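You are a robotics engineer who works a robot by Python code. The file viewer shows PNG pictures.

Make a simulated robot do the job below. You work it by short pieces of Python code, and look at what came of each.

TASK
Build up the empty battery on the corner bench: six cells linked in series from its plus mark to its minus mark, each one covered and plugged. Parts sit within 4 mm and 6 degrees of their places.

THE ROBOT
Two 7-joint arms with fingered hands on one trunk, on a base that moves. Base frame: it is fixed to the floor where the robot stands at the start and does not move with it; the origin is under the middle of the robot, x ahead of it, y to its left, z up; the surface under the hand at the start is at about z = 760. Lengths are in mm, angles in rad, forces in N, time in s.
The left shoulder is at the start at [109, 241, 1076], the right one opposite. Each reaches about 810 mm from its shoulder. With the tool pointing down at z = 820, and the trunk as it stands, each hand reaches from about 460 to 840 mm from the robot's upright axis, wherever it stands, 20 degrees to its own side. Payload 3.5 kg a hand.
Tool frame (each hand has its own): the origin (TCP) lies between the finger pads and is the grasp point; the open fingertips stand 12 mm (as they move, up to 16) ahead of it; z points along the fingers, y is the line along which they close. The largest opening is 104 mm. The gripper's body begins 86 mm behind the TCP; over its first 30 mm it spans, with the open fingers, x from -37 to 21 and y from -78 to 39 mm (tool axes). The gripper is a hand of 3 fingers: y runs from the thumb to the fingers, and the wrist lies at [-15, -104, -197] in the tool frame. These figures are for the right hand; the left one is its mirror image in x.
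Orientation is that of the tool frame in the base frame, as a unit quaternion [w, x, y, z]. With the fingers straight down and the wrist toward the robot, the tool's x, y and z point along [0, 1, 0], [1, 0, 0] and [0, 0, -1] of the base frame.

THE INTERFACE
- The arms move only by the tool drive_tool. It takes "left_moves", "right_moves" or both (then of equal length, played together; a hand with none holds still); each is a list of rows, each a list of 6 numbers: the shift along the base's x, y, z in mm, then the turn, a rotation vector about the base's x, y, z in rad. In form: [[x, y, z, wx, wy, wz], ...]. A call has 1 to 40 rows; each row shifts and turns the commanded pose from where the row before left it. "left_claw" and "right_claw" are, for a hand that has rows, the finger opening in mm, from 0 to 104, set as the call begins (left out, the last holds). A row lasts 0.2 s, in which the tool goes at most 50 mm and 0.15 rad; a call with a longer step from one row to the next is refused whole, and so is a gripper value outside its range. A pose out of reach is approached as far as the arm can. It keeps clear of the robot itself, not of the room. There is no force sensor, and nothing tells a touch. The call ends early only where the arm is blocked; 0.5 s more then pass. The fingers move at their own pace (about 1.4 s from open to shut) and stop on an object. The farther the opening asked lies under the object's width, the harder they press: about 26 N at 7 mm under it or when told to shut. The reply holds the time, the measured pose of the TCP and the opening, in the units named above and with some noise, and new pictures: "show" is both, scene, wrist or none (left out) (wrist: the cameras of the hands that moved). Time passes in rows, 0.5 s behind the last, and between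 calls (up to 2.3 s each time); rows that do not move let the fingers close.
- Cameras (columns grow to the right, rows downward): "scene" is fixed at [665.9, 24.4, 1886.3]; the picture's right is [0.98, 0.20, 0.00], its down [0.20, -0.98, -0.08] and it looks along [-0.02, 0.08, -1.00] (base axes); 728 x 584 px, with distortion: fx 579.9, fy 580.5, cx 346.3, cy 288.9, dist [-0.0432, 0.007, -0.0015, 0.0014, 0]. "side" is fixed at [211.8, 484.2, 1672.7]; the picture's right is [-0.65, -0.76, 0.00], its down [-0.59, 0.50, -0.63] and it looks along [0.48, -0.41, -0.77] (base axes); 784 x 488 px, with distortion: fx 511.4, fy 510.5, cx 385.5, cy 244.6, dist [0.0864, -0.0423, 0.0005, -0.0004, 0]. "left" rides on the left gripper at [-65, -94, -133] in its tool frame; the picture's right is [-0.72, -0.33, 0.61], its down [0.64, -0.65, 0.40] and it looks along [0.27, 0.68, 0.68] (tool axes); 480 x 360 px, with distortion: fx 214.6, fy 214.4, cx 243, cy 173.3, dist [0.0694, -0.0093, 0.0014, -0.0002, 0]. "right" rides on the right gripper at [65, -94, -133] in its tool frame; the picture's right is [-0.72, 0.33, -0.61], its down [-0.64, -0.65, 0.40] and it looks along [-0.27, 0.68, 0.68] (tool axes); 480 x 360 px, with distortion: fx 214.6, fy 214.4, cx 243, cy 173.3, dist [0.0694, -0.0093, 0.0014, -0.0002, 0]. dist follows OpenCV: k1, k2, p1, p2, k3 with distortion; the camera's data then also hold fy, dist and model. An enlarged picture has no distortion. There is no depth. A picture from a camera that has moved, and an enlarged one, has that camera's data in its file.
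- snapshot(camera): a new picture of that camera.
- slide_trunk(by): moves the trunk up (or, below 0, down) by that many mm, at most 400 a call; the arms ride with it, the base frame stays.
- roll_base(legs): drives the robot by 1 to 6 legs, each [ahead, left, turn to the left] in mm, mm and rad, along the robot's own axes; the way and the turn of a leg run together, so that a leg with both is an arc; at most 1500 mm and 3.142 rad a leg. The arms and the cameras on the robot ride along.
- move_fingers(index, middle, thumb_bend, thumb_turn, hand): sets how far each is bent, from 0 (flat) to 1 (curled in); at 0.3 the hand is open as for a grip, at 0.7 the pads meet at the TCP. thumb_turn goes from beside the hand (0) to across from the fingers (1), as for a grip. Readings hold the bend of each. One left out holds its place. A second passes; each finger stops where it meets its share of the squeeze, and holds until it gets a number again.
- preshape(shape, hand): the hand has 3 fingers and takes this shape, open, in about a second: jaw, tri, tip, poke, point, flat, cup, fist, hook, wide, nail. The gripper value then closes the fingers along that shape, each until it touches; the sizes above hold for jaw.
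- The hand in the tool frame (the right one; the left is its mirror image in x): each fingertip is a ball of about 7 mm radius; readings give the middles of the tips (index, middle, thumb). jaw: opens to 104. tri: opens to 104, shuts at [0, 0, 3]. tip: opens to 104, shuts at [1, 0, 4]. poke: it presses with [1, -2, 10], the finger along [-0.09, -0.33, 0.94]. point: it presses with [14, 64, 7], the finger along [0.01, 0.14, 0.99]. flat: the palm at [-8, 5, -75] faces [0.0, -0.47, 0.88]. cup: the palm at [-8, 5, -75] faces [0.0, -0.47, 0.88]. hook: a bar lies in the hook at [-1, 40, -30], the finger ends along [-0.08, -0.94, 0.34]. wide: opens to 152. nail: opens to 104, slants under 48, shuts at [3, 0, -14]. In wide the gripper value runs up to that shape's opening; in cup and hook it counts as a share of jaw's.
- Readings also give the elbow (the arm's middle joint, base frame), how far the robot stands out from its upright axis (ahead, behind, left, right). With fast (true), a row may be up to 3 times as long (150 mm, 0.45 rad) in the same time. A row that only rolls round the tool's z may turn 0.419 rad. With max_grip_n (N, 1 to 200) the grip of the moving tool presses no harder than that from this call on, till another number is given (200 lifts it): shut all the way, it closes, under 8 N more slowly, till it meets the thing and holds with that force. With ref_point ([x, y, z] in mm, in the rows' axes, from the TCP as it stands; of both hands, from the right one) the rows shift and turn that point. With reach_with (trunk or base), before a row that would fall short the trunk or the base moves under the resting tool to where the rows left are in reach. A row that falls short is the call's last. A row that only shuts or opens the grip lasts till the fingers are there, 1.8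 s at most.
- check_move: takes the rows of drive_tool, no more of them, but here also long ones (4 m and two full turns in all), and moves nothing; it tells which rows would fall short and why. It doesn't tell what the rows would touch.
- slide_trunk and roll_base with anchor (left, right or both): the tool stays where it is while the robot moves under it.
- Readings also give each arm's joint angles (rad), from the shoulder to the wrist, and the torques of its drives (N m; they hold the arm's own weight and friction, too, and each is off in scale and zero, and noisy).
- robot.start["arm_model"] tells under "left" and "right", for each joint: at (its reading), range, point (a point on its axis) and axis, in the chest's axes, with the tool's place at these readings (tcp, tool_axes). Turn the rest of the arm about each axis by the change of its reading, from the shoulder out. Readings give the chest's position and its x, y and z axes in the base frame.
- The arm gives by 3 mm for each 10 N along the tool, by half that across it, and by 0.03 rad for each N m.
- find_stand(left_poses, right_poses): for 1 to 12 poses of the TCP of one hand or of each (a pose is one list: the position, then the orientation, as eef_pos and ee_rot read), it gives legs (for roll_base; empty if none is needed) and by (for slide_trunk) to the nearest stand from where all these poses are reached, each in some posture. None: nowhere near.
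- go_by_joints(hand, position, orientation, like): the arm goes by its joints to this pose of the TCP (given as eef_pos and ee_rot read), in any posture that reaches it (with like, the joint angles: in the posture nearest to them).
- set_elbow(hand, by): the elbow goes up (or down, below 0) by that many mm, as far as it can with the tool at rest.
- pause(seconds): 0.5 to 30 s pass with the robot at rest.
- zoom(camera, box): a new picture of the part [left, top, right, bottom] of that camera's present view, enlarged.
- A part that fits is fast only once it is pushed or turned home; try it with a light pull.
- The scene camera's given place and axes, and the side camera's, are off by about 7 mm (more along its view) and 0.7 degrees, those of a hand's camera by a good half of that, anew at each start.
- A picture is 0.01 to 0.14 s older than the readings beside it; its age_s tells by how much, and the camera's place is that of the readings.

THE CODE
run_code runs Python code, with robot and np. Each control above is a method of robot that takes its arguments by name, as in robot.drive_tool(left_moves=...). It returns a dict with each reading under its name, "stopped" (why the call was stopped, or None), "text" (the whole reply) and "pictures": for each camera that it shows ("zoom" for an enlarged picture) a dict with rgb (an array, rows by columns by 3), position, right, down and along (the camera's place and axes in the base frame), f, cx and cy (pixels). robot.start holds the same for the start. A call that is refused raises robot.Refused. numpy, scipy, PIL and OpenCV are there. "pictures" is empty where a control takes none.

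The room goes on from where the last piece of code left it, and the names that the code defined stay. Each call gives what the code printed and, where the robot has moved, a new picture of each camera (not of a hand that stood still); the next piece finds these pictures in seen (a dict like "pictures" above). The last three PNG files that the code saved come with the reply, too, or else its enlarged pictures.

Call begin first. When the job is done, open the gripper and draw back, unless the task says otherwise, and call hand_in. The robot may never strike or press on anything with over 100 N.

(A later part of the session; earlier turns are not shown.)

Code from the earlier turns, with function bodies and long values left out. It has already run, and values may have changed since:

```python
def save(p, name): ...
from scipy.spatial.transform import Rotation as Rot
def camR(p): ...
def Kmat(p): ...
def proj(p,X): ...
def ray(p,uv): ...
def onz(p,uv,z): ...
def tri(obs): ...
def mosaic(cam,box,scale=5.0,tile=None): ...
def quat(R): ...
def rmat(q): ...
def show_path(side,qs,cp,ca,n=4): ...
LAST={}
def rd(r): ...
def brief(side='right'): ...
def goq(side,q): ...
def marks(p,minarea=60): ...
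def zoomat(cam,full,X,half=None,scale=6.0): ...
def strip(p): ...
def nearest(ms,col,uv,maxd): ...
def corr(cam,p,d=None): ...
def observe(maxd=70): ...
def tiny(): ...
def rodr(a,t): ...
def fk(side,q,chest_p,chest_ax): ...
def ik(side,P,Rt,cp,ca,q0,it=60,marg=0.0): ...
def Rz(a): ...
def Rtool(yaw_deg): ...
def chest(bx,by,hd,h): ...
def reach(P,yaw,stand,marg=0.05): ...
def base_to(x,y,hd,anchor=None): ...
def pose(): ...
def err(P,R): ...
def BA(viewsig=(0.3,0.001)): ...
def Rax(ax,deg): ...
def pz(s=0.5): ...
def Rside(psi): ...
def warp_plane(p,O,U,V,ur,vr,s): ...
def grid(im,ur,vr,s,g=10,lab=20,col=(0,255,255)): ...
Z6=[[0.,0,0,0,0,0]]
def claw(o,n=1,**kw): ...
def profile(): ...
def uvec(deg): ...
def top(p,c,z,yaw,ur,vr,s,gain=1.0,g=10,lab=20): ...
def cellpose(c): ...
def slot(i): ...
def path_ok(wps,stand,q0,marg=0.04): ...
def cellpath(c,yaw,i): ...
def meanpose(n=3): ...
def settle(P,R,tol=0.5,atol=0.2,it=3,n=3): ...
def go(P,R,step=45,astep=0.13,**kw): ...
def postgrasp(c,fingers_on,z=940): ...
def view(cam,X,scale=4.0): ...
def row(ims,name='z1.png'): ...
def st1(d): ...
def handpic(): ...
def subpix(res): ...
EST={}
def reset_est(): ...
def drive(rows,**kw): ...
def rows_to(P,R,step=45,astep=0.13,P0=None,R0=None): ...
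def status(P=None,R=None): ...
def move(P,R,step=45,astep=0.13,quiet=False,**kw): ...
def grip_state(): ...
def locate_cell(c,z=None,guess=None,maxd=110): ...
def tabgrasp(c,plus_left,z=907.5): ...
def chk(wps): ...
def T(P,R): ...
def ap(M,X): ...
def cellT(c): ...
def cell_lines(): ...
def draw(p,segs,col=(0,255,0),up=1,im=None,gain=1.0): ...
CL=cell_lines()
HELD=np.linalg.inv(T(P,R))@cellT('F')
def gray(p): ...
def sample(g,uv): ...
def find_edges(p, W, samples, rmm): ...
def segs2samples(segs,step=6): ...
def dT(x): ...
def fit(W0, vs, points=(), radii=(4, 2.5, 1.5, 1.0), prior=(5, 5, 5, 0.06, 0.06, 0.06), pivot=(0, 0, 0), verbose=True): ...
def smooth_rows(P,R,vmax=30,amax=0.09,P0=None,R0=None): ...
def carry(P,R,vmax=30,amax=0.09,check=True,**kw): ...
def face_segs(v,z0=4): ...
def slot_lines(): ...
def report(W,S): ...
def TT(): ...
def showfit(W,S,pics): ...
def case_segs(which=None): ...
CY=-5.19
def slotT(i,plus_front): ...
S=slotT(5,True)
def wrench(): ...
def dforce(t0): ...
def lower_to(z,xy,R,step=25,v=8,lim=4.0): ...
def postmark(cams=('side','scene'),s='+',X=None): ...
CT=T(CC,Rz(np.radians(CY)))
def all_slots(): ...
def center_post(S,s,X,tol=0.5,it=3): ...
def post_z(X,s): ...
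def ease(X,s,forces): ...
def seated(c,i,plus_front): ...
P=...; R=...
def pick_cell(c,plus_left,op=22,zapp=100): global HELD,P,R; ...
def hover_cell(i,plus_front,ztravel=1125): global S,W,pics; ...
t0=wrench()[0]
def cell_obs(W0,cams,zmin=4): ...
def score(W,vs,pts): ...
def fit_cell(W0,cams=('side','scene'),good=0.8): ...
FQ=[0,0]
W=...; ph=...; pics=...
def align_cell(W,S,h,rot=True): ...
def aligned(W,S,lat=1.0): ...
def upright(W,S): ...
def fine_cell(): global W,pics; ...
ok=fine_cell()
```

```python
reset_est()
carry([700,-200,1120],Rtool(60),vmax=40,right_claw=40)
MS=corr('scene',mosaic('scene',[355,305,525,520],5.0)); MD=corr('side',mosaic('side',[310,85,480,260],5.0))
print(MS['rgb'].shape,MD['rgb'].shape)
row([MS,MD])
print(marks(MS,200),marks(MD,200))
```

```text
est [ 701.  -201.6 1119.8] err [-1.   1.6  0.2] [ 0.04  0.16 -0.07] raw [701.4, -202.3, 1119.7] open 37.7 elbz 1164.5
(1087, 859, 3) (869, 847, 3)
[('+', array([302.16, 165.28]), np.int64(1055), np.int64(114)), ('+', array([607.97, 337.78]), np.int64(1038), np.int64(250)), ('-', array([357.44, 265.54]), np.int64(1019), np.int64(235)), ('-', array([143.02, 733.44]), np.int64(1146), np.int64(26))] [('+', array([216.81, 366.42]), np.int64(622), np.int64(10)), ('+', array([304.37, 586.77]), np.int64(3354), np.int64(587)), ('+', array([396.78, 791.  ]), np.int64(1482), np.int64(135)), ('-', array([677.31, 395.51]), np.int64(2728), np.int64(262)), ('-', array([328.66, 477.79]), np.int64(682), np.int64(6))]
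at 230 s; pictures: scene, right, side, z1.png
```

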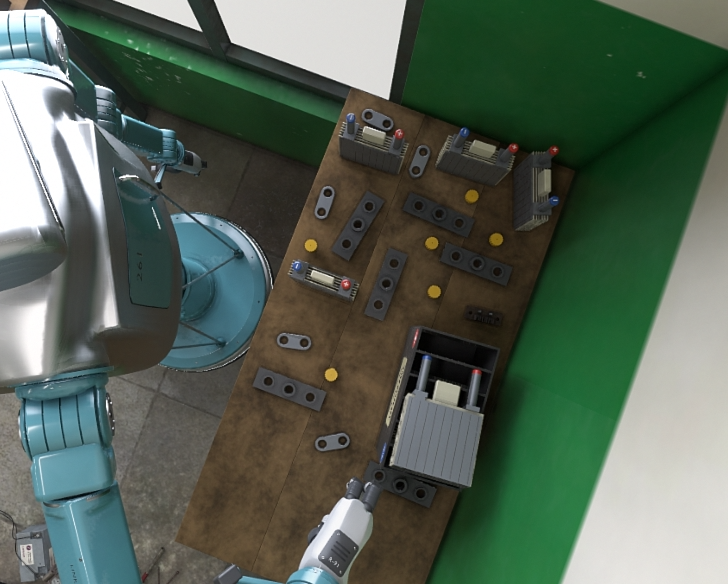

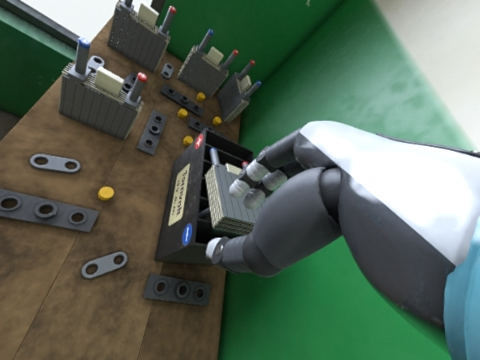

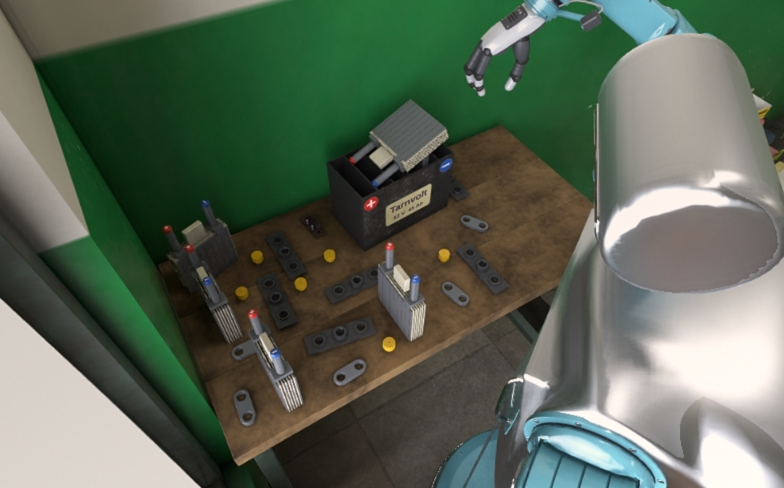

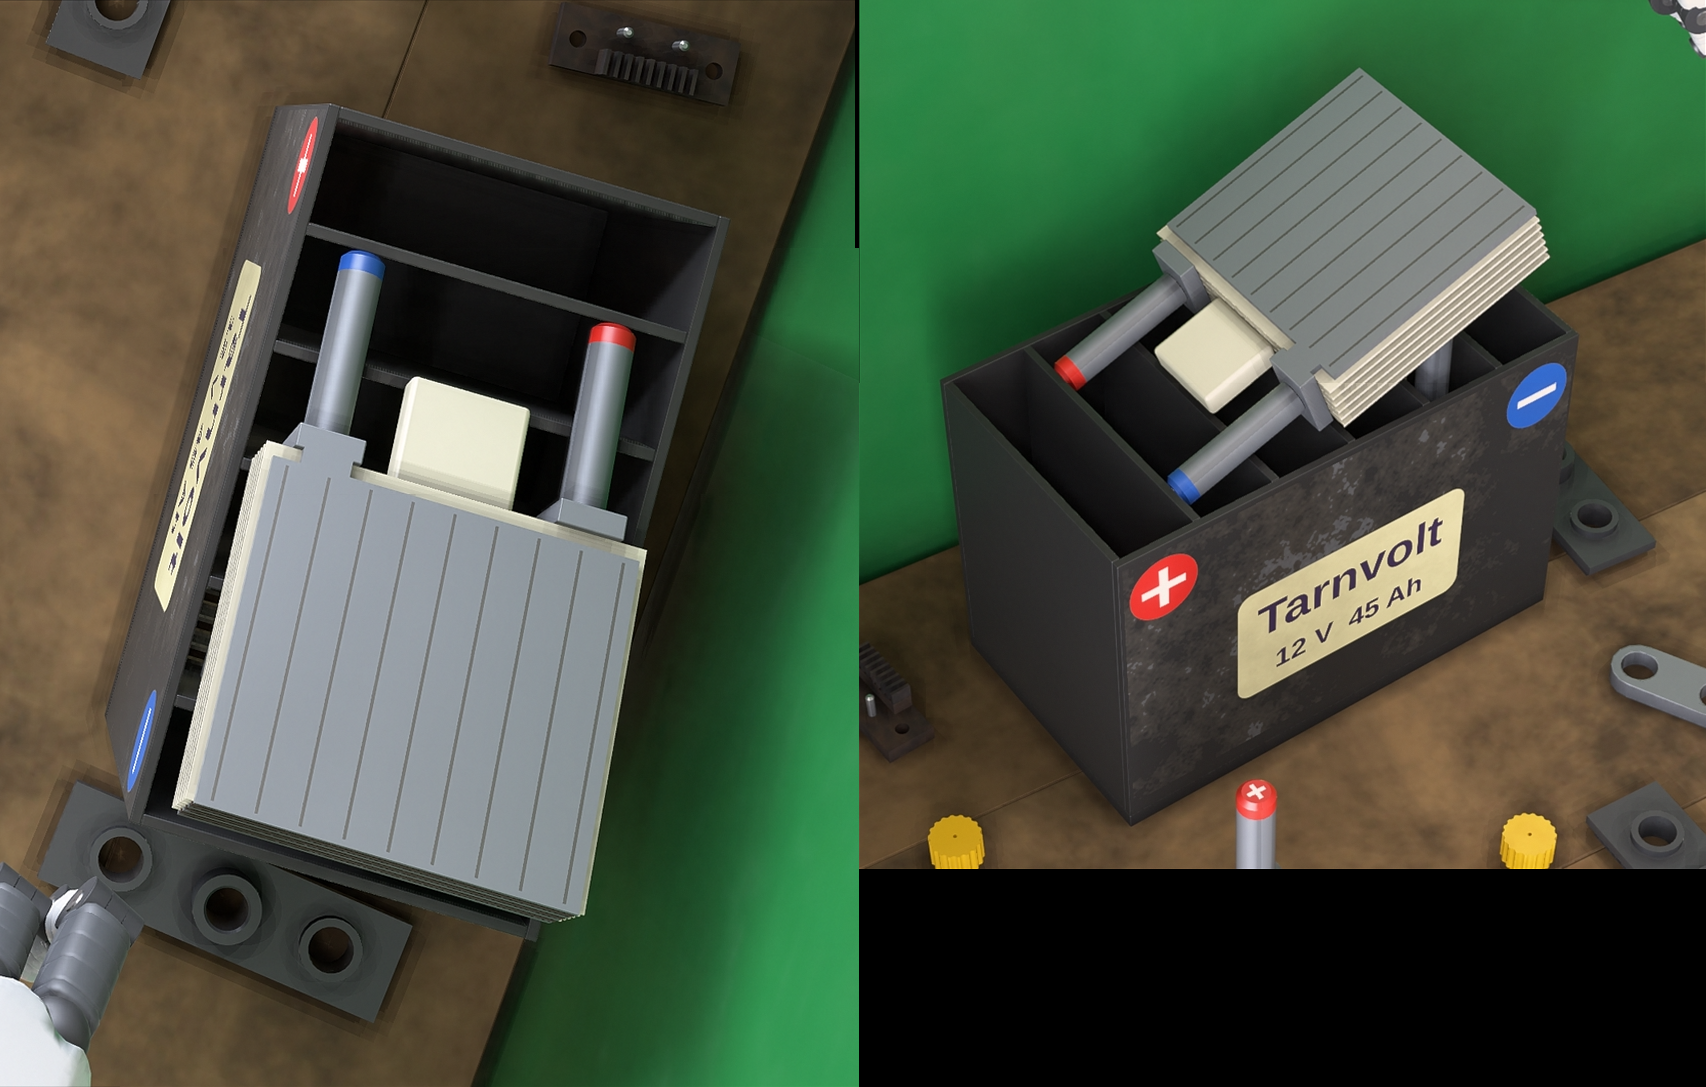

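```python
pts=[(MS,[-60.3,-16,0],(191,802),1),(MS,[60.3,-16,0],(583,914),1),(MD,[-60.3,-16,0],(1536-859,208),1),(MD,[60.3,-16,0],(1359-859,69),1),
(MS,[-43,0,187],(363,257),1),(MS,[43,0,187],(612,328),1),(MD,[-43,0,187],(1180-859,489),1),(MD,[43,0,187],(1067-859,375),1)]
A_=np.array([p[1] for p in pts[:2]+pts[4:6]],float); B_=np.array([tri([(MS,pts[i][2]),(MD,pts[i+2][2])])[0] for i in (0,1,4,5)]); print(B_)
Rr_=Rot.align_vectors(B_-B_.mean(0),A_-A_.mean(0))[0].as_matrix(); WL=T(B_.mean(0)-Rr_@A_.mean(0),Rr_)
sm=segs2samples(face_segs(-16),7)
WL=fit(WL,[(MS,sm),(MD,sm)],[(a,b,np.array(c,float),1) for a,b,c,d in pts],radii=(2,1))
D=np.linalg.inv(CT)@WL; print(D.round(3)); print('tilt',np.degrees(np.arcsin(D[2,2])))
for n,X in dict(lowbot=[0,16,0],upbot=[0,-16,0],com=[0,0,60],strap_low=[0,16,122],plate_low=[0,16,111],tabtop=[0,0,151],postm=[-43,0,187],postp=[43,0,187],postm_mid=[-43,0,150]).items(): print(n,ap(D,X).round(1),ap(WL,X).round(1))
row([draw(p,all_slots(),(255,255,0),im=draw(p,ap(WL,CL))) for p in (MS,MD)])
```

```text
[[ 770.06 -162.31 1006.67]
 [ 891.64 -173.7  1003.91]
 [ 802.32    5.64  928.87]
 [ 887.15   -1.79  929.81]]
  n 158 inl 158 g:0.1 bot:-0.2
  n 158 inl 158 g:-0.1 bot:0.3
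  pt [2.1 0.3]  pt [-3.   1.2]  pt [0.1 0.6]  pt [ 0.2 -2.2]  pt [0.2 0.9]  pt [1.5 2. ]  pt [-3.5  0.7]  pt [-3.5  1.4]
[[  1.    -0.    -0.    -0.75]
 [  0.    -0.34   0.94 -99.04]
 [ -0.    -0.94  -0.34  60.24]
 [  0.     0.     0.     1.  ]]
tilt -19.62456592232678
lowbot [  -0.8 -104.4   45.2] [ 829.6 -178.8  975.6]
upbot [ -0.7 -93.7  75.3] [ 830.7 -168.1 1005.7]
com [ -0.8 -42.5  40.1] [ 835.2 -117.1  970.5]
strap_low [-0.9 10.5  4.2] [839.9 -64.3 934.6]
plate_low [-0.9  0.1  7.9] [839.  -74.6 938.3]
tabtop [-0.9 43.2  9.5] [842.9 -31.8 939.9]
postm [-43.9  77.1  -2.5] [803.1   5.9 927.9]
postp [42.1 77.1 -2.7] [888.8  -1.9 927.7]
postm_mid [-43.9  42.2  10. ] [800.  -28.8 940.4]
at 230 s; pictures: z1.png
```

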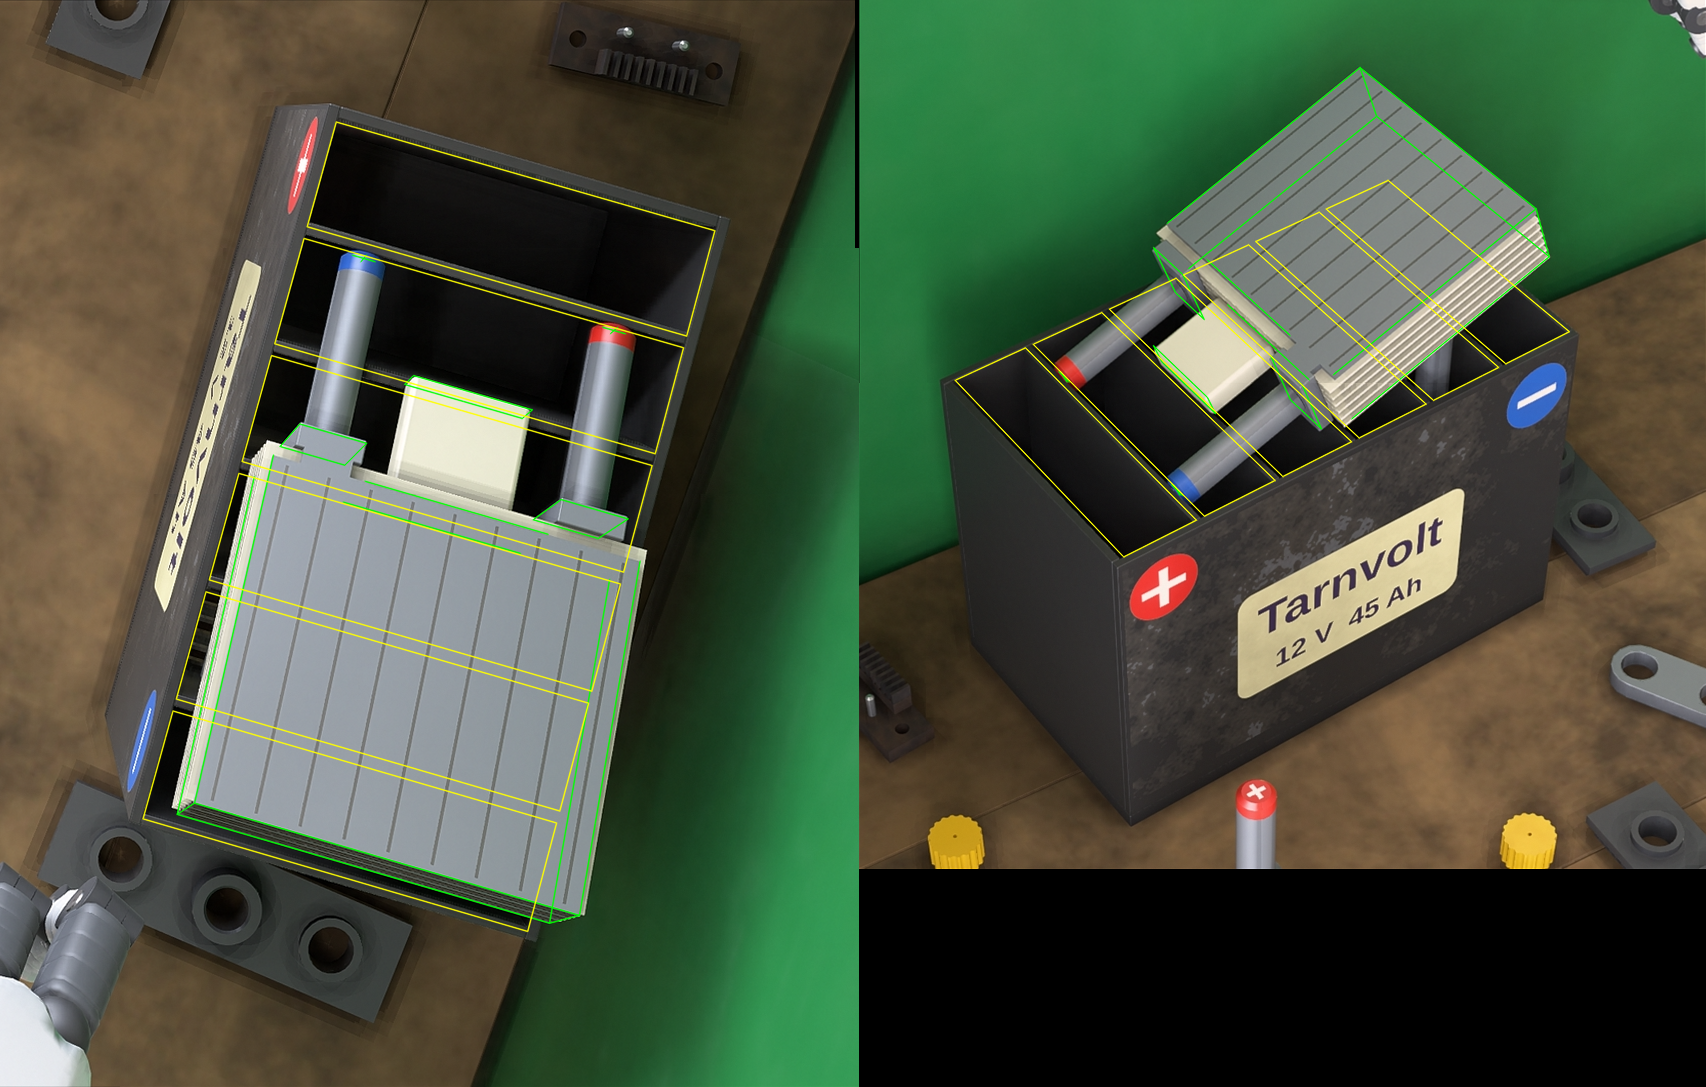

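```python
def cell_from(theta,fv,fz,a,u=0.0):
    # axis elevation theta (deg); lower face passes through case point (fv,fz), a mm above the foot
    t=np.radians(theta); zc=np.array([0,np.cos(t),np.sin(t)]); vc=np.array([0,np.sin(t),-np.cos(t)])
    return CT@T(np.array([u,fv,fz])-a*zc-16*vc,np.c_[[1,0,0],vc,zc])
def side_grip(beta,zg,z0):
    b=np.radians(beta); y=np.array([1.,0,0]); z=np.array([0,np.cos(b),-np.sin(b)]); x=np.cross(y,z)
    return T(np.array([-0.5,0,zg])-z0*z,np.c_[x,y,z])   # tool in cell frame
def plan(theta):
    if theta<=0: return cell_from(theta,-53.5,26.4,np.interp(theta,[-15,0],[46,53]))
    if theta<=62.9: return cell_from(theta,-68.5,26.4,38)
    return cell_from(theta,-82,0,np.interp(theta,[62.9,90],[8.4,12]))
G2=side_grip(15,142.5,-4)
Ws=[WL@side_grip(0,140.5,0)]+[plan(t)@G2 for t in (-14.7,0,15,30,45,62,75,90)]+[slotT(6,False)@T([0,0,-h],np.eye(3))@G2 for h in (60,120)]
for M in Ws: print(M[:3,3].round(),M[:3,2].round(2))
pre=T([0,0,70],np.eye(3))@Ws[0]
chk([(M[:3,3],M[:3,:3]) for M in [pre]+Ws])
for stand in [(196.8,47.4,.354,100),(196.8,47.4,.354,200),(240,47,.354,150),(240,47,.354,250),(240,-30,.354,200)]:
    cp_,ca_=chest(*stand); q=np.array(LAST['right_joint angles']); o=[]
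    for M in [pre]+Ws:
        q,ok=ik('right',M[:3,3],M[:3,:3],cp_,ca_,q,it=100,marg=0.04); o.append('%s%s'%('' if ok else 'X',fk('right',q,cp_,ca_)[2][3].round().astype(int)))
    print(stand,' '.join(o),q.round(2))
```

```text
[842. -42. 943.] [-0.03 -0.33 -0.94]
[843. -33. 944.] [-0.04 -0.49 -0.87]
[843. -40. 969.] [-0.02 -0.26 -0.97]
[842. -47. 995.] [-0.  0. -1.]
[ 841.  -60. 1019.] [ 0.02  0.26 -0.97]
[ 839.  -79. 1039.] [ 0.05  0.5  -0.87]
[ 837. -105. 1054.] [ 0.07  0.73 -0.68]
[ 834. -134. 1061.] [ 0.08  0.86 -0.5 ]
[ 831. -169. 1060.] [ 0.09  0.96 -0.26]
[ 831. -171. 1012.] [ 0.09  0.96 -0.26]
[ 831. -171.  952.] [ 0.09  0.96 -0.26]
14 every row is in reach
(196.8, 47.4, 0.354, 100) [ 622 -218 1290] [ 636 -212 1250] X[ 638 -211 1242] [ 631 -238 1244] [ 608 -296 1241] [ 575 -348 1226] [ 537 -388 1206] [ 495 -418 1184] [ 467 -432 1171] [ 446 -437 1141] [ 446 -431 1107] [ 448 -417 1068] [-0.09  1.21 -0.    1.55  2.82 -0.47 -0.31]
(196.8, 47.4, 0.354, 200) X[ 612 -224 1357] X[ 612 -227 1353] X[ 612 -226 1354] X[ 612 -226 1354] [ 608 -244 1351] [ 582 -308 1345] [ 549 -360 1325] [ 518 -394 1309] [ 518 -391 1325] [ 522 -391 1301] X[ 590 -300 1331] X[ 584 -312 1327] [-1.11  2.3  -0.31  1.35  1.87  1.26  1.51]
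(240, 47, 0.354, 150) [ 661 -220 1323] X[ 669 -219 1297] X[ 669 -218 1298] [ 667 -228 1297] [ 642 -294 1297] [ 605 -354 1280] [ 560 -401 1253] [ 510 -431 1223] [ 479 -443 1206] [ 449 -442 1148] [ 449 -431 1119] [ 450 -411 1078] [-0.22  1.04  0.07  1.56  2.7  -0.5  -0.36]
(240, 47, 0.354, 250) X[ 645 -230 1410] X[ 646 -233 1407] X[ 646 -232 1408] X[ 646 -233 1408] X[ 646 -233 1407] [ 627 -294 1395] [ 589 -360 1369] X[ 550 -401 1345] [ 539 -409 1337] X[ 552 -400 1341] X[ 541 -408 1336] X[ 527 -418 1329] [-1.11  1.76  0.21  1.38  1.36  0.79  1.29]
(240, -30, 0.354, 200) X[ 655 -299 1360] X[ 655 -302 1356] X[ 655 -301 1357] X[ 655 -301 1357] X[ 655 -301 1357] [ 646 -341 1348] [ 617 -406 1329] [ 579 -456 1306] X[ 544 -486 1288] [ 485 -499 1177] [ 479 -485 1141] [ 474 -459 1100] [ 0.05  0.97 -0.36  1.51 -0.22  0.33  2.49]
at 230 s; pictures: scene, side
```

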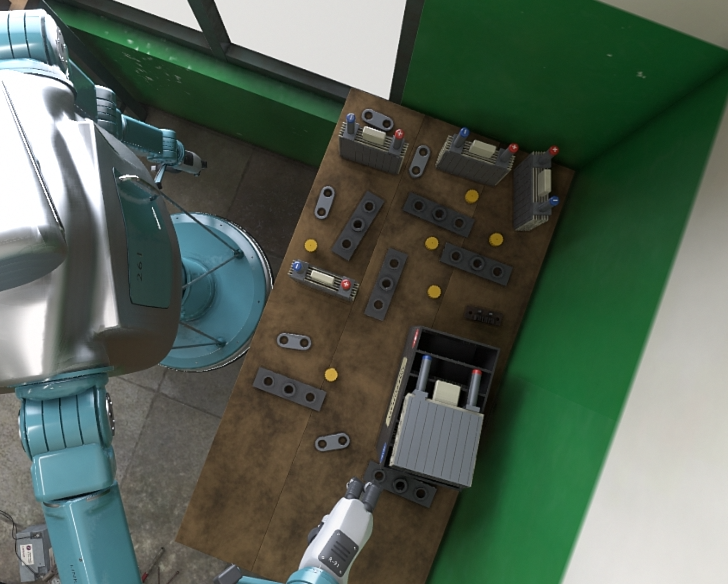

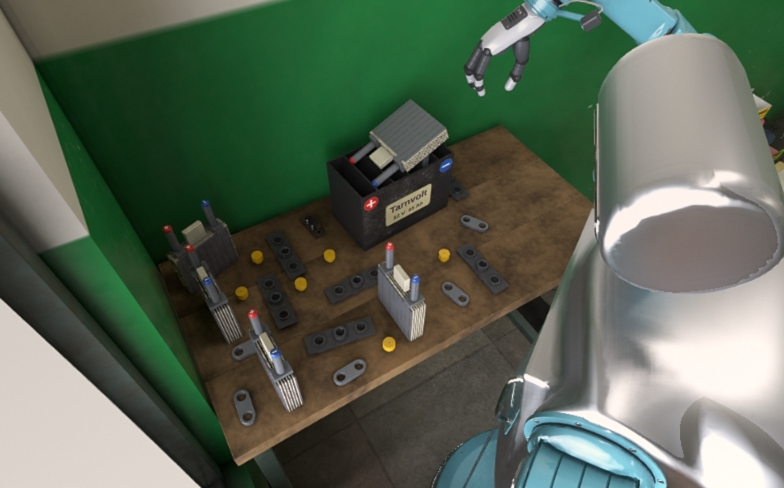

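```python
rd(robot.preshape(shape='wide',hand='right')); reset_est()
G=WL@side_grip(0,141,0)
def mv(M,step=10,**kw): return move(M[:3,3],M[:3,:3],step=step,**kw)
def back(M,d): return M@T([0,0,-d],np.eye(3))
carry(back(G,110)[:3,3],G[:3,:3],vmax=40,amax=0.12,right_claw=113)
mv(back(G,40),20); mv(back(G,18)); mv(back(G,9),5); t0=wrench()[0]; mv(back(G,3),3); print(dforce(t0).round(1)); mv(G,2); print(dforce(t0).round(1)); grip_state()
print(LAST['right_joint angles'])
def posts_in_tool():
    pass
row([view('side',ap(WL,[0,0,140]),6),view('right',ap(WL,[0,0,140]),2.2),view('scene',ap(WL,[0,0,140]),6)])
```

```text
est [ 845.1   -4.  1046.5] err [ 0.  -0.3  0.4] [-0.22  0.09 -0.  ] raw [845.1, -3.9, 1046.3] open 111.9 elbz 1268.5
est [843.1 -27.7 980.3] err [-0.3 -0.   0.7] [0.13 0.08 0.05] raw [843.3, -27.7, 979.9] open 111.9 elbz 1247.2
est [841.3 -35.  959.6] err [ 0.8 -0.   0.6] [0.09 0.06 0.04] raw [840.4, -35.0, 959.0] open 111.9 elbz 1239.6
est [841.7 -38.3 952.3] err [ 0.2  0.2 -0.6] [ 0.04 -0.11  0.06] raw [841.4, -38.5, 953.2] open 111.9 elbz 1239.6
est [841.7 -40.3 946.2] err [-0.1  0.2 -0.1] [ 0.03 -0.11 -0.  ] raw [841.9, -40.7, 946.4] open 111.9 elbz 1235.3
[-1.6 -0.9  1.6]
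est [842.  -41.3 943.7] err [-0.4  0.2 -0.5] [ 0.03 -0.09  0.05] raw [842.8, -41.6, 944.6] open 111.9 elbz 1235.2
[-1.3 -0.8  1.3]
open 111.9 [0.29, 0.28, 0.38, 0.97] [[5.6, 63.4, 1.7], [-10.8, 62.6, 0.7], [-0.6, -64.1, -1.5]] tq [9.96, 1.73, 4.46, -2.04, -0.49, -0.02, -0.04]
[-1.14, 2.489, 1.012, 1.662, 1.066, -1.401, 1.44]
at 239 s; pictures: scene, right, side, z1.png
```

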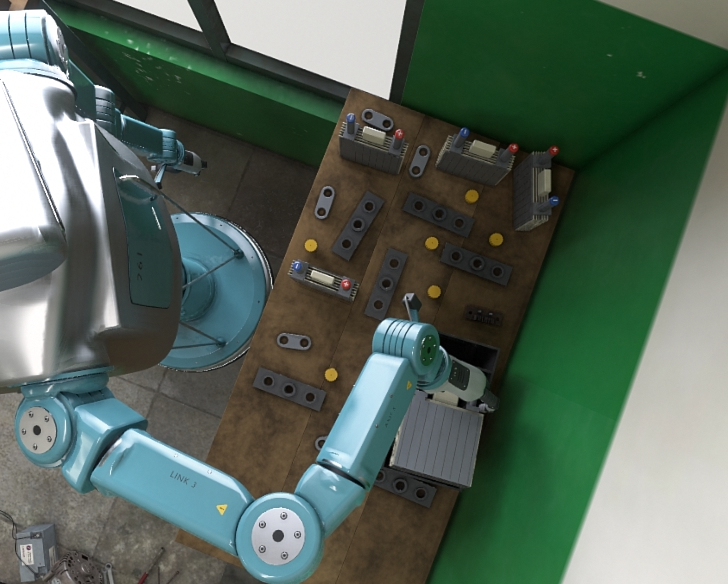

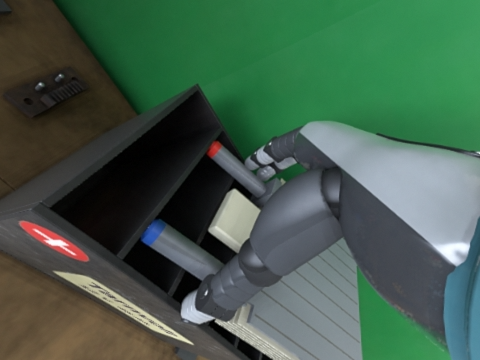

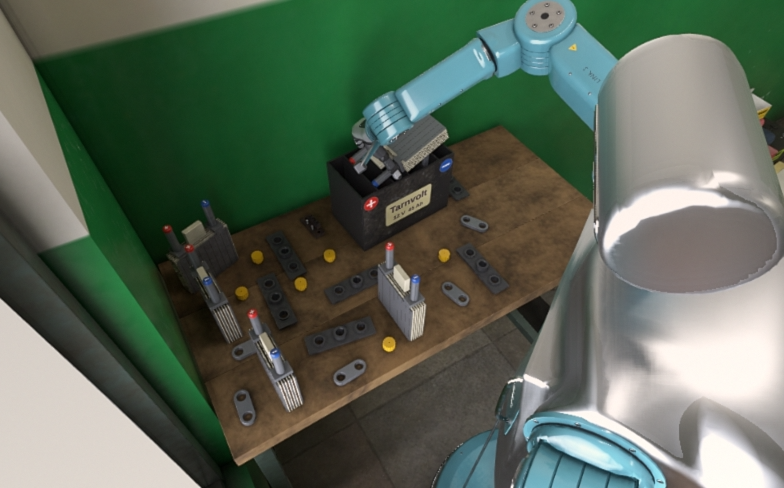

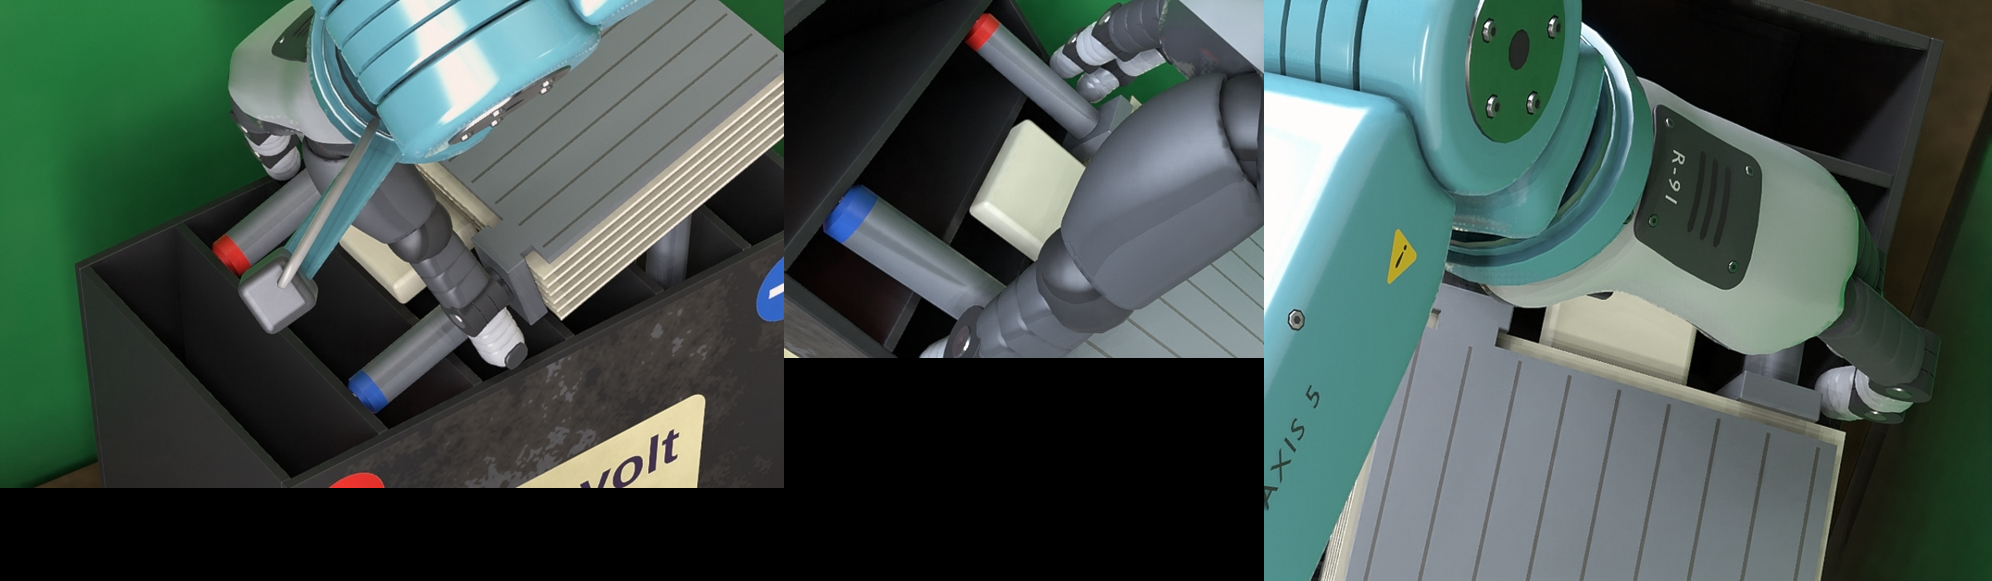

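```python
mv(back(G,20),8,quiet=True); mv(back(G,90),quiet=True)
carry([780,-60,1130],Rtool(20),vmax=40,amax=0.12); print(LAST['right_joint angles'],LAST['right_elbow'])
q=np.array(LAST['right_joint angles']); qn=q.copy()
if q[1]>1.571: qn[:3]=[q[0]+np.pi,np.pi-q[1],q[2]-np.pi]
qn,ok=ik('right',EST['P'],EST['R'],LAST['chest position'],LAST['chest axes'],qn,marg=0.1); print(qn,ok)
show_path('right',[q,qn],LAST['chest position'],LAST['chest axes'],n=6)
```

```text
est [ 779.9  -58.8 1131.5] err [ 0.1 -1.2 -1.5] [-0.21  0.24 -0.36] raw [779.8, -58.3, 1132.2] open 111.9 elbz 1269.0
[-0.744, 2.018, 1.251, 1.958, 1.47, -1.292, 0.846] [558.3, -352.4, 1269.0]
[ 2.4   1.13 -1.89  1.95  1.47 -1.3   0.84] True
0.17 elb [ 501. -395. 1271.] wr [ 682. -192. 1336.] tcp [ 790. -161. 1144.] cam [ 685. -110. 1274.] z [ 0.04  0.02 -1.  ] y [0.99 0.12 0.04]
0.33 elb [ 470. -422. 1233.] wr [ 677. -254. 1316.] tcp [ 784. -213. 1124.] cam [ 689. -166. 1263.] z [ 0.01  0.14 -0.99] y [ 1.   -0.01  0.01]
0.50 elb [ 477. -424. 1189.] wr [ 686. -263. 1284.] tcp [ 782. -194. 1094.] cam [ 694. -168. 1244.] z [-0.04  0.27 -0.96] y [ 1.    0.01 -0.04]
0.67 elb [ 514. -403. 1173.] wr [ 701. -220. 1273.] tcp [ 782. -129. 1086.] cam [ 694. -124. 1238.] z [-0.1   0.31 -0.94] y [ 0.99  0.15 -0.06]
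0.83 elb [ 551. -374. 1203.] wr [ 702. -156. 1293.] tcp [ 778.  -69. 1101.] cam [ 683.  -65. 1248.] z [-0.1   0.21 -0.97] y [ 0.95  0.3  -0.03]
1.00 elb [ 556. -351. 1269.] wr [ 686. -110. 1328.] tcp [ 780.  -59. 1131.] cam [ 669.  -31. 1264.] z [ 0.  0. -1.] y [0.94 0.35 0.01]
at 244 s; pictures: scene, right, side
```

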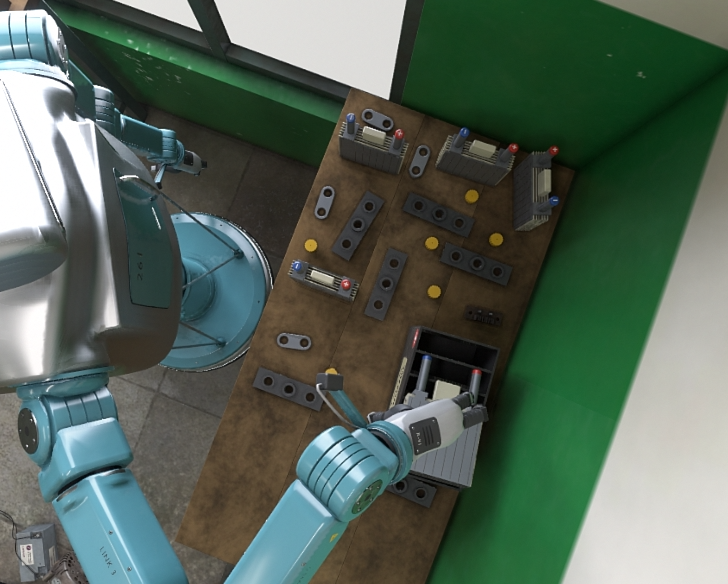

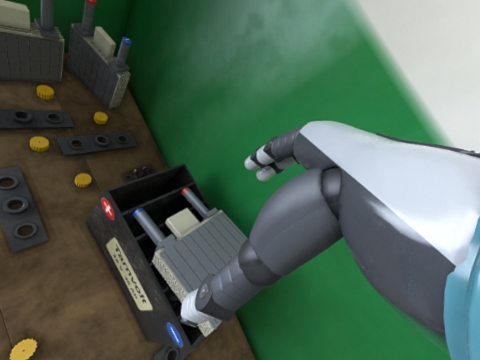

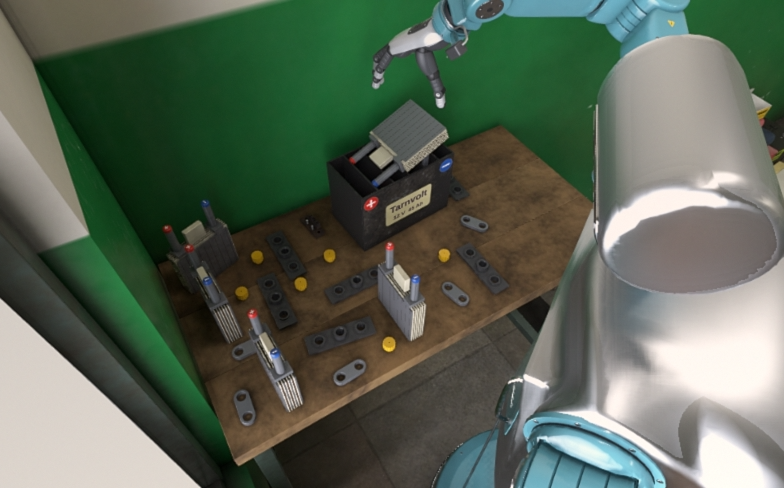

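```python
Pq,Rq=np.array([770.,-60,1150]),Rtool(20)
qn,ok=ik('right',Pq,Rq,LAST['chest position'],LAST['chest axes'],[1.8,0.9,-1.2,1.95,1.2,-1.7,0.9],marg=0.05); print(qn,ok)
r=rd(robot.go_by_joints(hand='right',position=list(map(float,Pq)),orientation=quat(Rq),like=list(map(float,qn)))); reset_est(); brief()
up=T([0,0,110],np.eye(3))
M=up@plan(-14.7)@G2; carry(M[:3,3],M[:3,:3],vmax=40,amax=0.12); print(LAST['right_joint angles'],LAST['right_elbow'])
for t in (0,15,30,45,62,75,90):
    M=up@plan(t)@G2; t1=LAST['t']; mv(M,10,astep=0.06); print('   ',t,LAST['right_joint angles'],LAST['right_elbow'],round(LAST['t']-t1,1))
tiny()
```

```text
[ 1.82  1.09 -1.09  1.96  1.34 -1.64  0.8 ] True
t 249.0 right pos [769.2, -58.9, 1150.6] rot [0.001, 0.573, 0.82, 0.001] open 111.9 q [1.784, 1.08, -1.051, 1.957, 1.321, -1.667, 0.798] elb [588.2, -330.4, 1203.7] base [196.8, 47.4, 0.354] chest [246.6, 68.1, 1180.6]
est [ 843.8  -33.9 1053.5] err [-0.7  0.7  0.9] [-0.12 -0.02  0.25] raw [844.1, -34.2, 1053.1] open 111.9 elbz 1223.4
[1.887, 0.611, -1.635, 1.548, 0.939, -1.876, 1.073] [643.9, -203.2, 1223.4]
est [ 843.   -40.7 1079.6] err [-0.5  0.7 -0.7] [0.16 0.18 0.01] raw [843.2, -41.0, 1079.9] open 111.9 elbz 1221.2
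    0 [1.892, 0.768, -1.503, 1.662, 1.007, -1.78, 1.126] [632.0, -243.5, 1221.2] 1.4
est [ 841.4  -45.9 1105.7] err [ 0.5 -0.7 -0.4] [ 0.    0.   -0.06] raw [841.2, -45.6, 1105.9] open 111.9 elbz 1218.9
    15 [1.897, 0.92, -1.4, 1.733, 1.115, -1.641, 1.178] [611.4, -290.0, 1218.9] 1.4
est [ 840.4  -59.9 1128. ] err [0.4 0.  1.1] [-0.03 -0.06 -0.15] raw [840.2, -59.9, 1127.5] open 111.9 elbz 1208.3
    30 [1.852, 1.086, -1.285, 1.785, 1.225, -1.466, 1.199] [589.6, -333.2, 1208.3] 1.3
est [ 838.9  -79.3 1149. ] err [ 0.1  0.6 -0.5] [-0.01 -0.02 -0.05] raw [838.9, -79.6, 1149.2] open 111.9 elbz 1196.0
    45 [1.784, 1.257, -1.194, 1.82, 1.367, -1.253, 1.201] [553.9, -371.4, 1196.0] 1.4
est [ 836.9 -104.7 1163.5] err [-0.3 -0.6  0.3] [-0.1  -0.13 -0.04] raw [837.0, -104.4, 1163.4] open 111.9 elbz 1186.5
    62 [1.67, 1.45, -1.152, 1.829, 1.595, -0.937, 1.141] [509.6, -406.3, 1186.5] 1.4
est [ 835.1 -134.9 1170.1] err [-1.1  0.6  0.4] [0.16 0.14 0.18] raw [835.6, -135.2, 1169.9] open 111.9 elbz 1185.0
    75 [1.585, 1.595, -1.182, 1.813, 1.892, -0.675, 0.958] [471.5, -426.7, 1185.0] 1.3
est [ 829.9 -169.  1170.6] err [ 0.9  0.4 -0.7] [ 0.01 -0.05 -0.02] raw [829.5, -169.2, 1170.9] open 111.9 elbz 1188.4
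    90 [1.587, 1.703, -1.36, 1.759, 2.56, -0.492, 0.426] [441.6, -438.6, 1188.4] 1.4
at 261 s; pictures: scene, right, side, tiny.png
```

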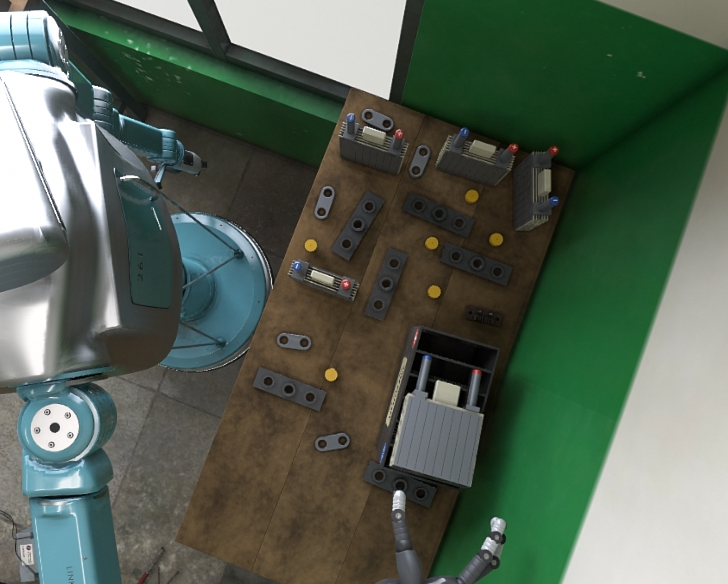

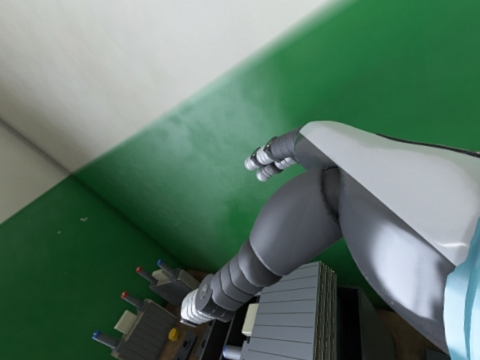

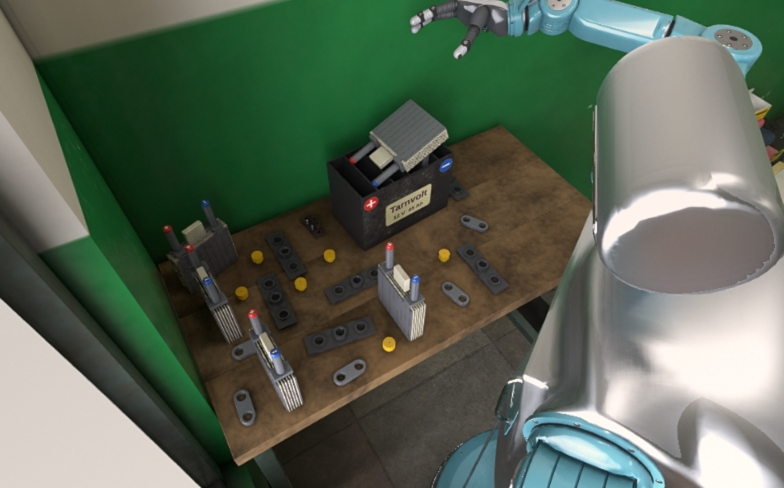

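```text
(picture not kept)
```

```python
for t in (75,62,45,30,15,0): mv(up@plan(t)@G2,20,astep=0.1,quiet=True)
mv(back(G,100),20,quiet=True); mv(back(G,40),20,quiet=True); mv(back(G,16),quiet=True); mv(back(G,6),5,quiet=True); mv(G,3); print(LAST['right_joint angles'],LAST['right_elbow'])
chk([(M[:3,3],M[:3,:3]) for M in Ws[1:]+[slotT(6,False)@T([0,0,-130],np.eye(3))@G2]])
def fit_free(W0,cams=('right','side','scene'),good=0.8,pivot=(0,0,60),faces=None,quiet=False):
    vs=[];pics=[];pts=[]
    for cam in cams:
        p=view(cam,ap(W0,[0,0,75]),{'right':1.5,'side':5,'scene':5}[cam])
        if cam=='right': p['position']=p['position']+EST['P']-pose()[0]
        loc=ap(np.linalg.inv(W0),p['position']); pics.append(p)
        if abs(loc[1])/np.linalg.norm(loc)>0.15 and cam!='right':
            v=16*np.sign(loc[1]); sg=face_segs(v)+[((s*60.3,v,4),(s*60.3,v,105),'edge','s') for s in(-1,1)]
            vs.append((p,segs2samples(sg,7)))
    W=fit(W0,vs,pts,pivot=pivot,radii=(4,3,2,1),verbose=False,prior=(3,3,3,.04,.04,.04)); sc=[round(score(W,[v],[])[0],2) for v in vs]
    D=np.linalg.inv(CT)@W
    if not quiet: print('fit',sc,'theta %.1f'%np.degrees(np.arctan2(D[2,2],D[1,2])),'u-axis',D[:3,0].round(3),'foot',D[:3,3].round(1),'top',ap(D,[0,0,187]).round(1),'low',ap(D,[0,16,0]).round(1))
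    return W,pics
t0=wrench()[0]
drive(Z6*3,right_claw=80,max_grip_n=5); pz(); grip_state()
drive(Z6*3,right_claw=80,max_grip_n=12); pz(); grip_state(); print(dforce(t0).round(1))
W,pics=fit_free(WL); row([draw(p,ap(W,CL)) for p in pics])
```

```text
est [842.4 -40.9 944. ] err [-0.9 -0.2 -0.7] [-0.07  0.06 -0.04] raw [843.2, -40.8, 944.6] open 111.9 elbz 1159.4
[1.649, 0.744, -1.609, 1.669, 0.812, -1.653, 1.257] [637.7, -236.7, 1159.4]
11 every row is in reach
open 92.7 [0.35, 0.33, 0.33, 0.97] [[5.9, 54.3, 3.5], [-10.3, 54.3, 4.1], [0.0, -56.9, 1.5]] tq [9.37, 1.52, 4.89, 0.78, -0.14, -0.15, -0.12]
open 93.1 [0.35, 0.34, 0.2, 0.98] [[5.9, 54.3, 3.5], [-10.9, 53.5, 3.5], [0.0, -56.9, 1.5]] tq [9.29, 0.93, 4.43, 0.64, -0.05, -0.41, -0.2]
[-4.6 -0.9  1.2]
fit [np.float64(0.41), np.float64(0.95)] theta -19.6 u-axis [ 1.   -0.   -0.01] foot [ -1.2 -99.2  59.8] top [-0.9 76.9 -3.1] low [  -1.3 -104.6   44.7]
at 276 s; pictures: scene, right, side, z1.png
```

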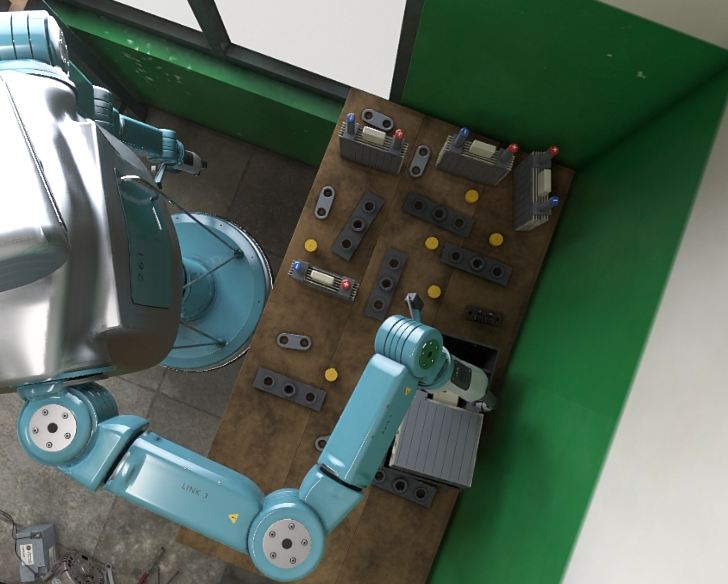

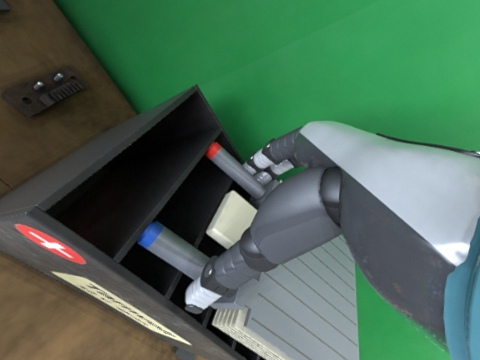

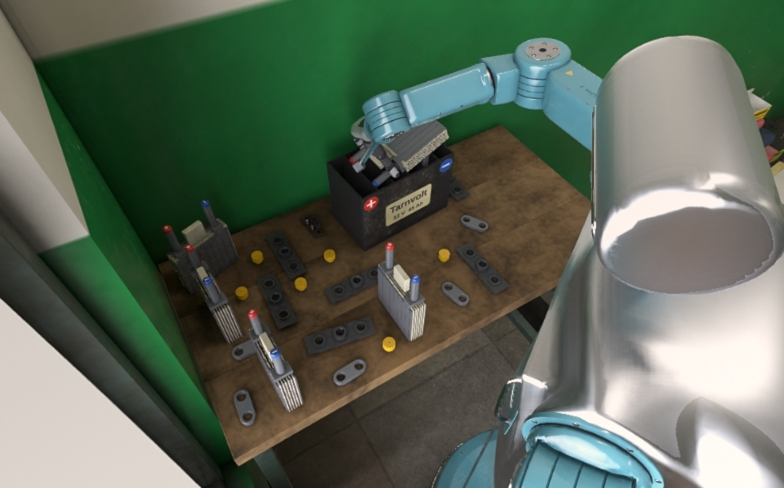

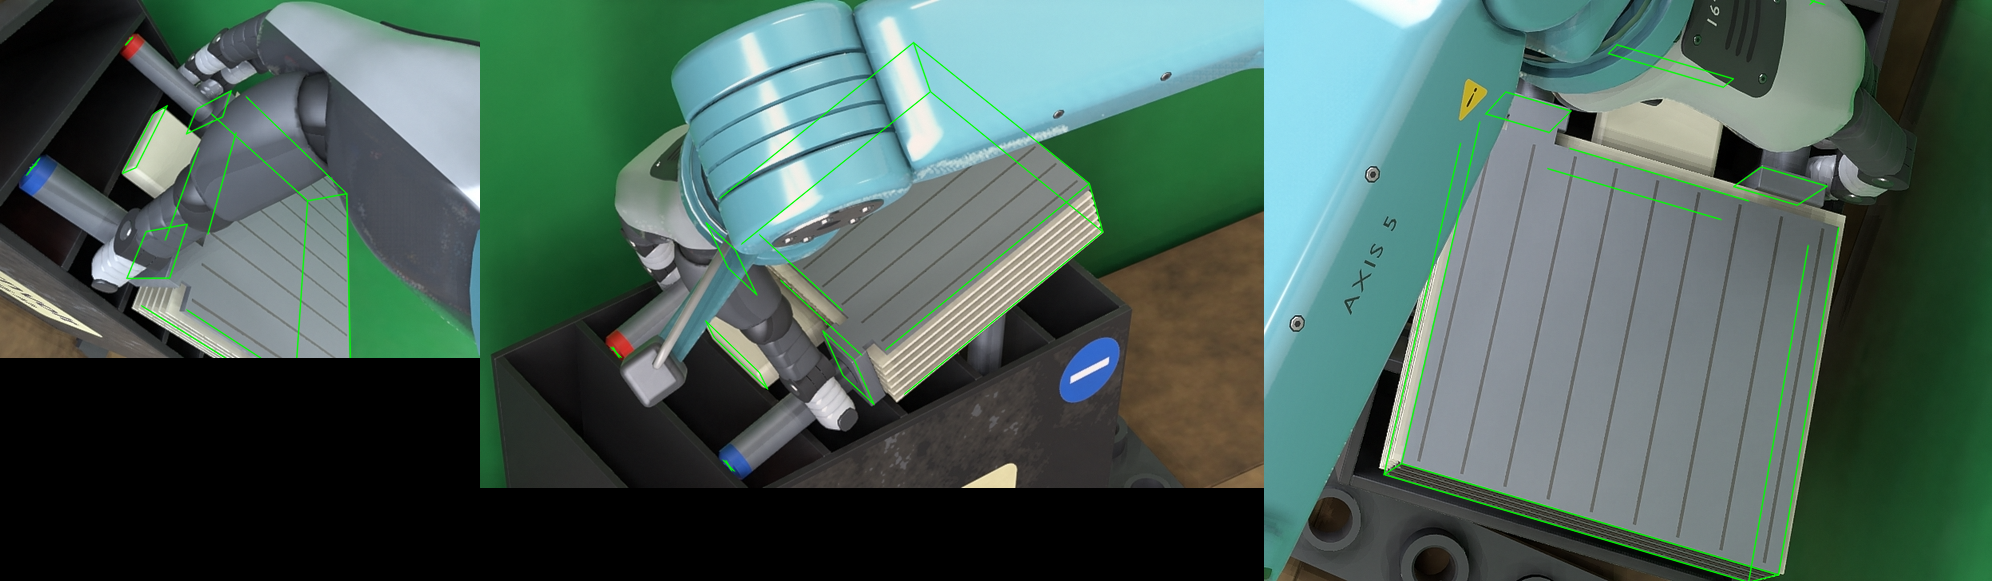

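```python
def about(fv,fz,deg):
    A=CT@T([0,fv,fz],np.eye(3)); return A@dT(np.r_[0,0,0,np.radians(deg),0,0])@np.linalg.inv(A)
drive(Z6*2,right_claw=80,max_grip_n=18)
M0=TT(); Wl=WL.copy()
for dg in (2.5,5,7.5): mv(about(-53.5,26.4,dg)@M0,3,astep=0.02)
W,pics=fit_free(about(-53.5,26.4,7.5)@Wl); grip_state()
D=np.linalg.inv(CT)@W
if ap(D,[0,0,187])[2]>10.5:
    sh=T(W[:3,2]*9,np.eye(3)); M1=sh@TT(); mv(M1,2); W,pics=fit_free(sh@W); grip_state()
row([draw(p,ap(W,CL)) for p in pics])
```

```text
est [842.2 -41.1 945.2] err [ 1.5 -0.   3.3] [ 0.53 -0.4   0.06] raw [842.2, -41.1, 945.2] open 93.3 elbz 1160.8
est [844.3 -41.  954.9] err [-0.6  0.1 -2.6] [-0.49 -0.08 -0.07] raw [844.3, -41.0, 954.9] open 93.2 elbz 1163.9
est [843.8 -40.2 955.8] err [-0.1 -0.6  0.3] [-0.02 -0.01 -0.26] raw [843.9, -39.7, 955.6] open 93.1 elbz 1160.9
fit [np.float64(0.56), np.float64(0.95)] theta -12.0 u-axis [ 1.    0.01 -0.01] foot [  -1.  -102.6   53.6] top [-2.4 80.3 14.6] low [  -1.  -105.9   38. ]
open 93.1 [0.35, 0.35, 0.32, 0.98] [[6.6, 52.4, 3.8], [-10.3, 53.2, 4.0], [-0.6, -57.5, 1.3]] tq [10.68, 2.79, 5.81, -0.7, -0.84, -0.33, -0.16]
est [842.  -32.8 954.8] err [ 2.5  1.4 -0.8] [-0.    0.17 -0.08] raw [842.0, -32.8, 954.8] open 94.3 elbz 1159.6
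fit [np.float64(0.56), np.float64(0.89)] theta -12.4 u-axis [ 1.    0.01 -0.01] foot [ -0.5 -95.2  52.4] top [-3.6 87.4 12.4] low [ -0.5 -98.6  36.8]
open 94.3 [0.36, 0.35, 0.31, 0.98] [[7.2, 51.8, 2.8], [-10.8, 52.9, 4.1], [-1.5, -56.7, 1.6]] tq [11.17, 1.36, 6.37, 0.34, -0.92, 0.42, 0.06]
at 280 s; pictures: scene, right, side, z1.png
```

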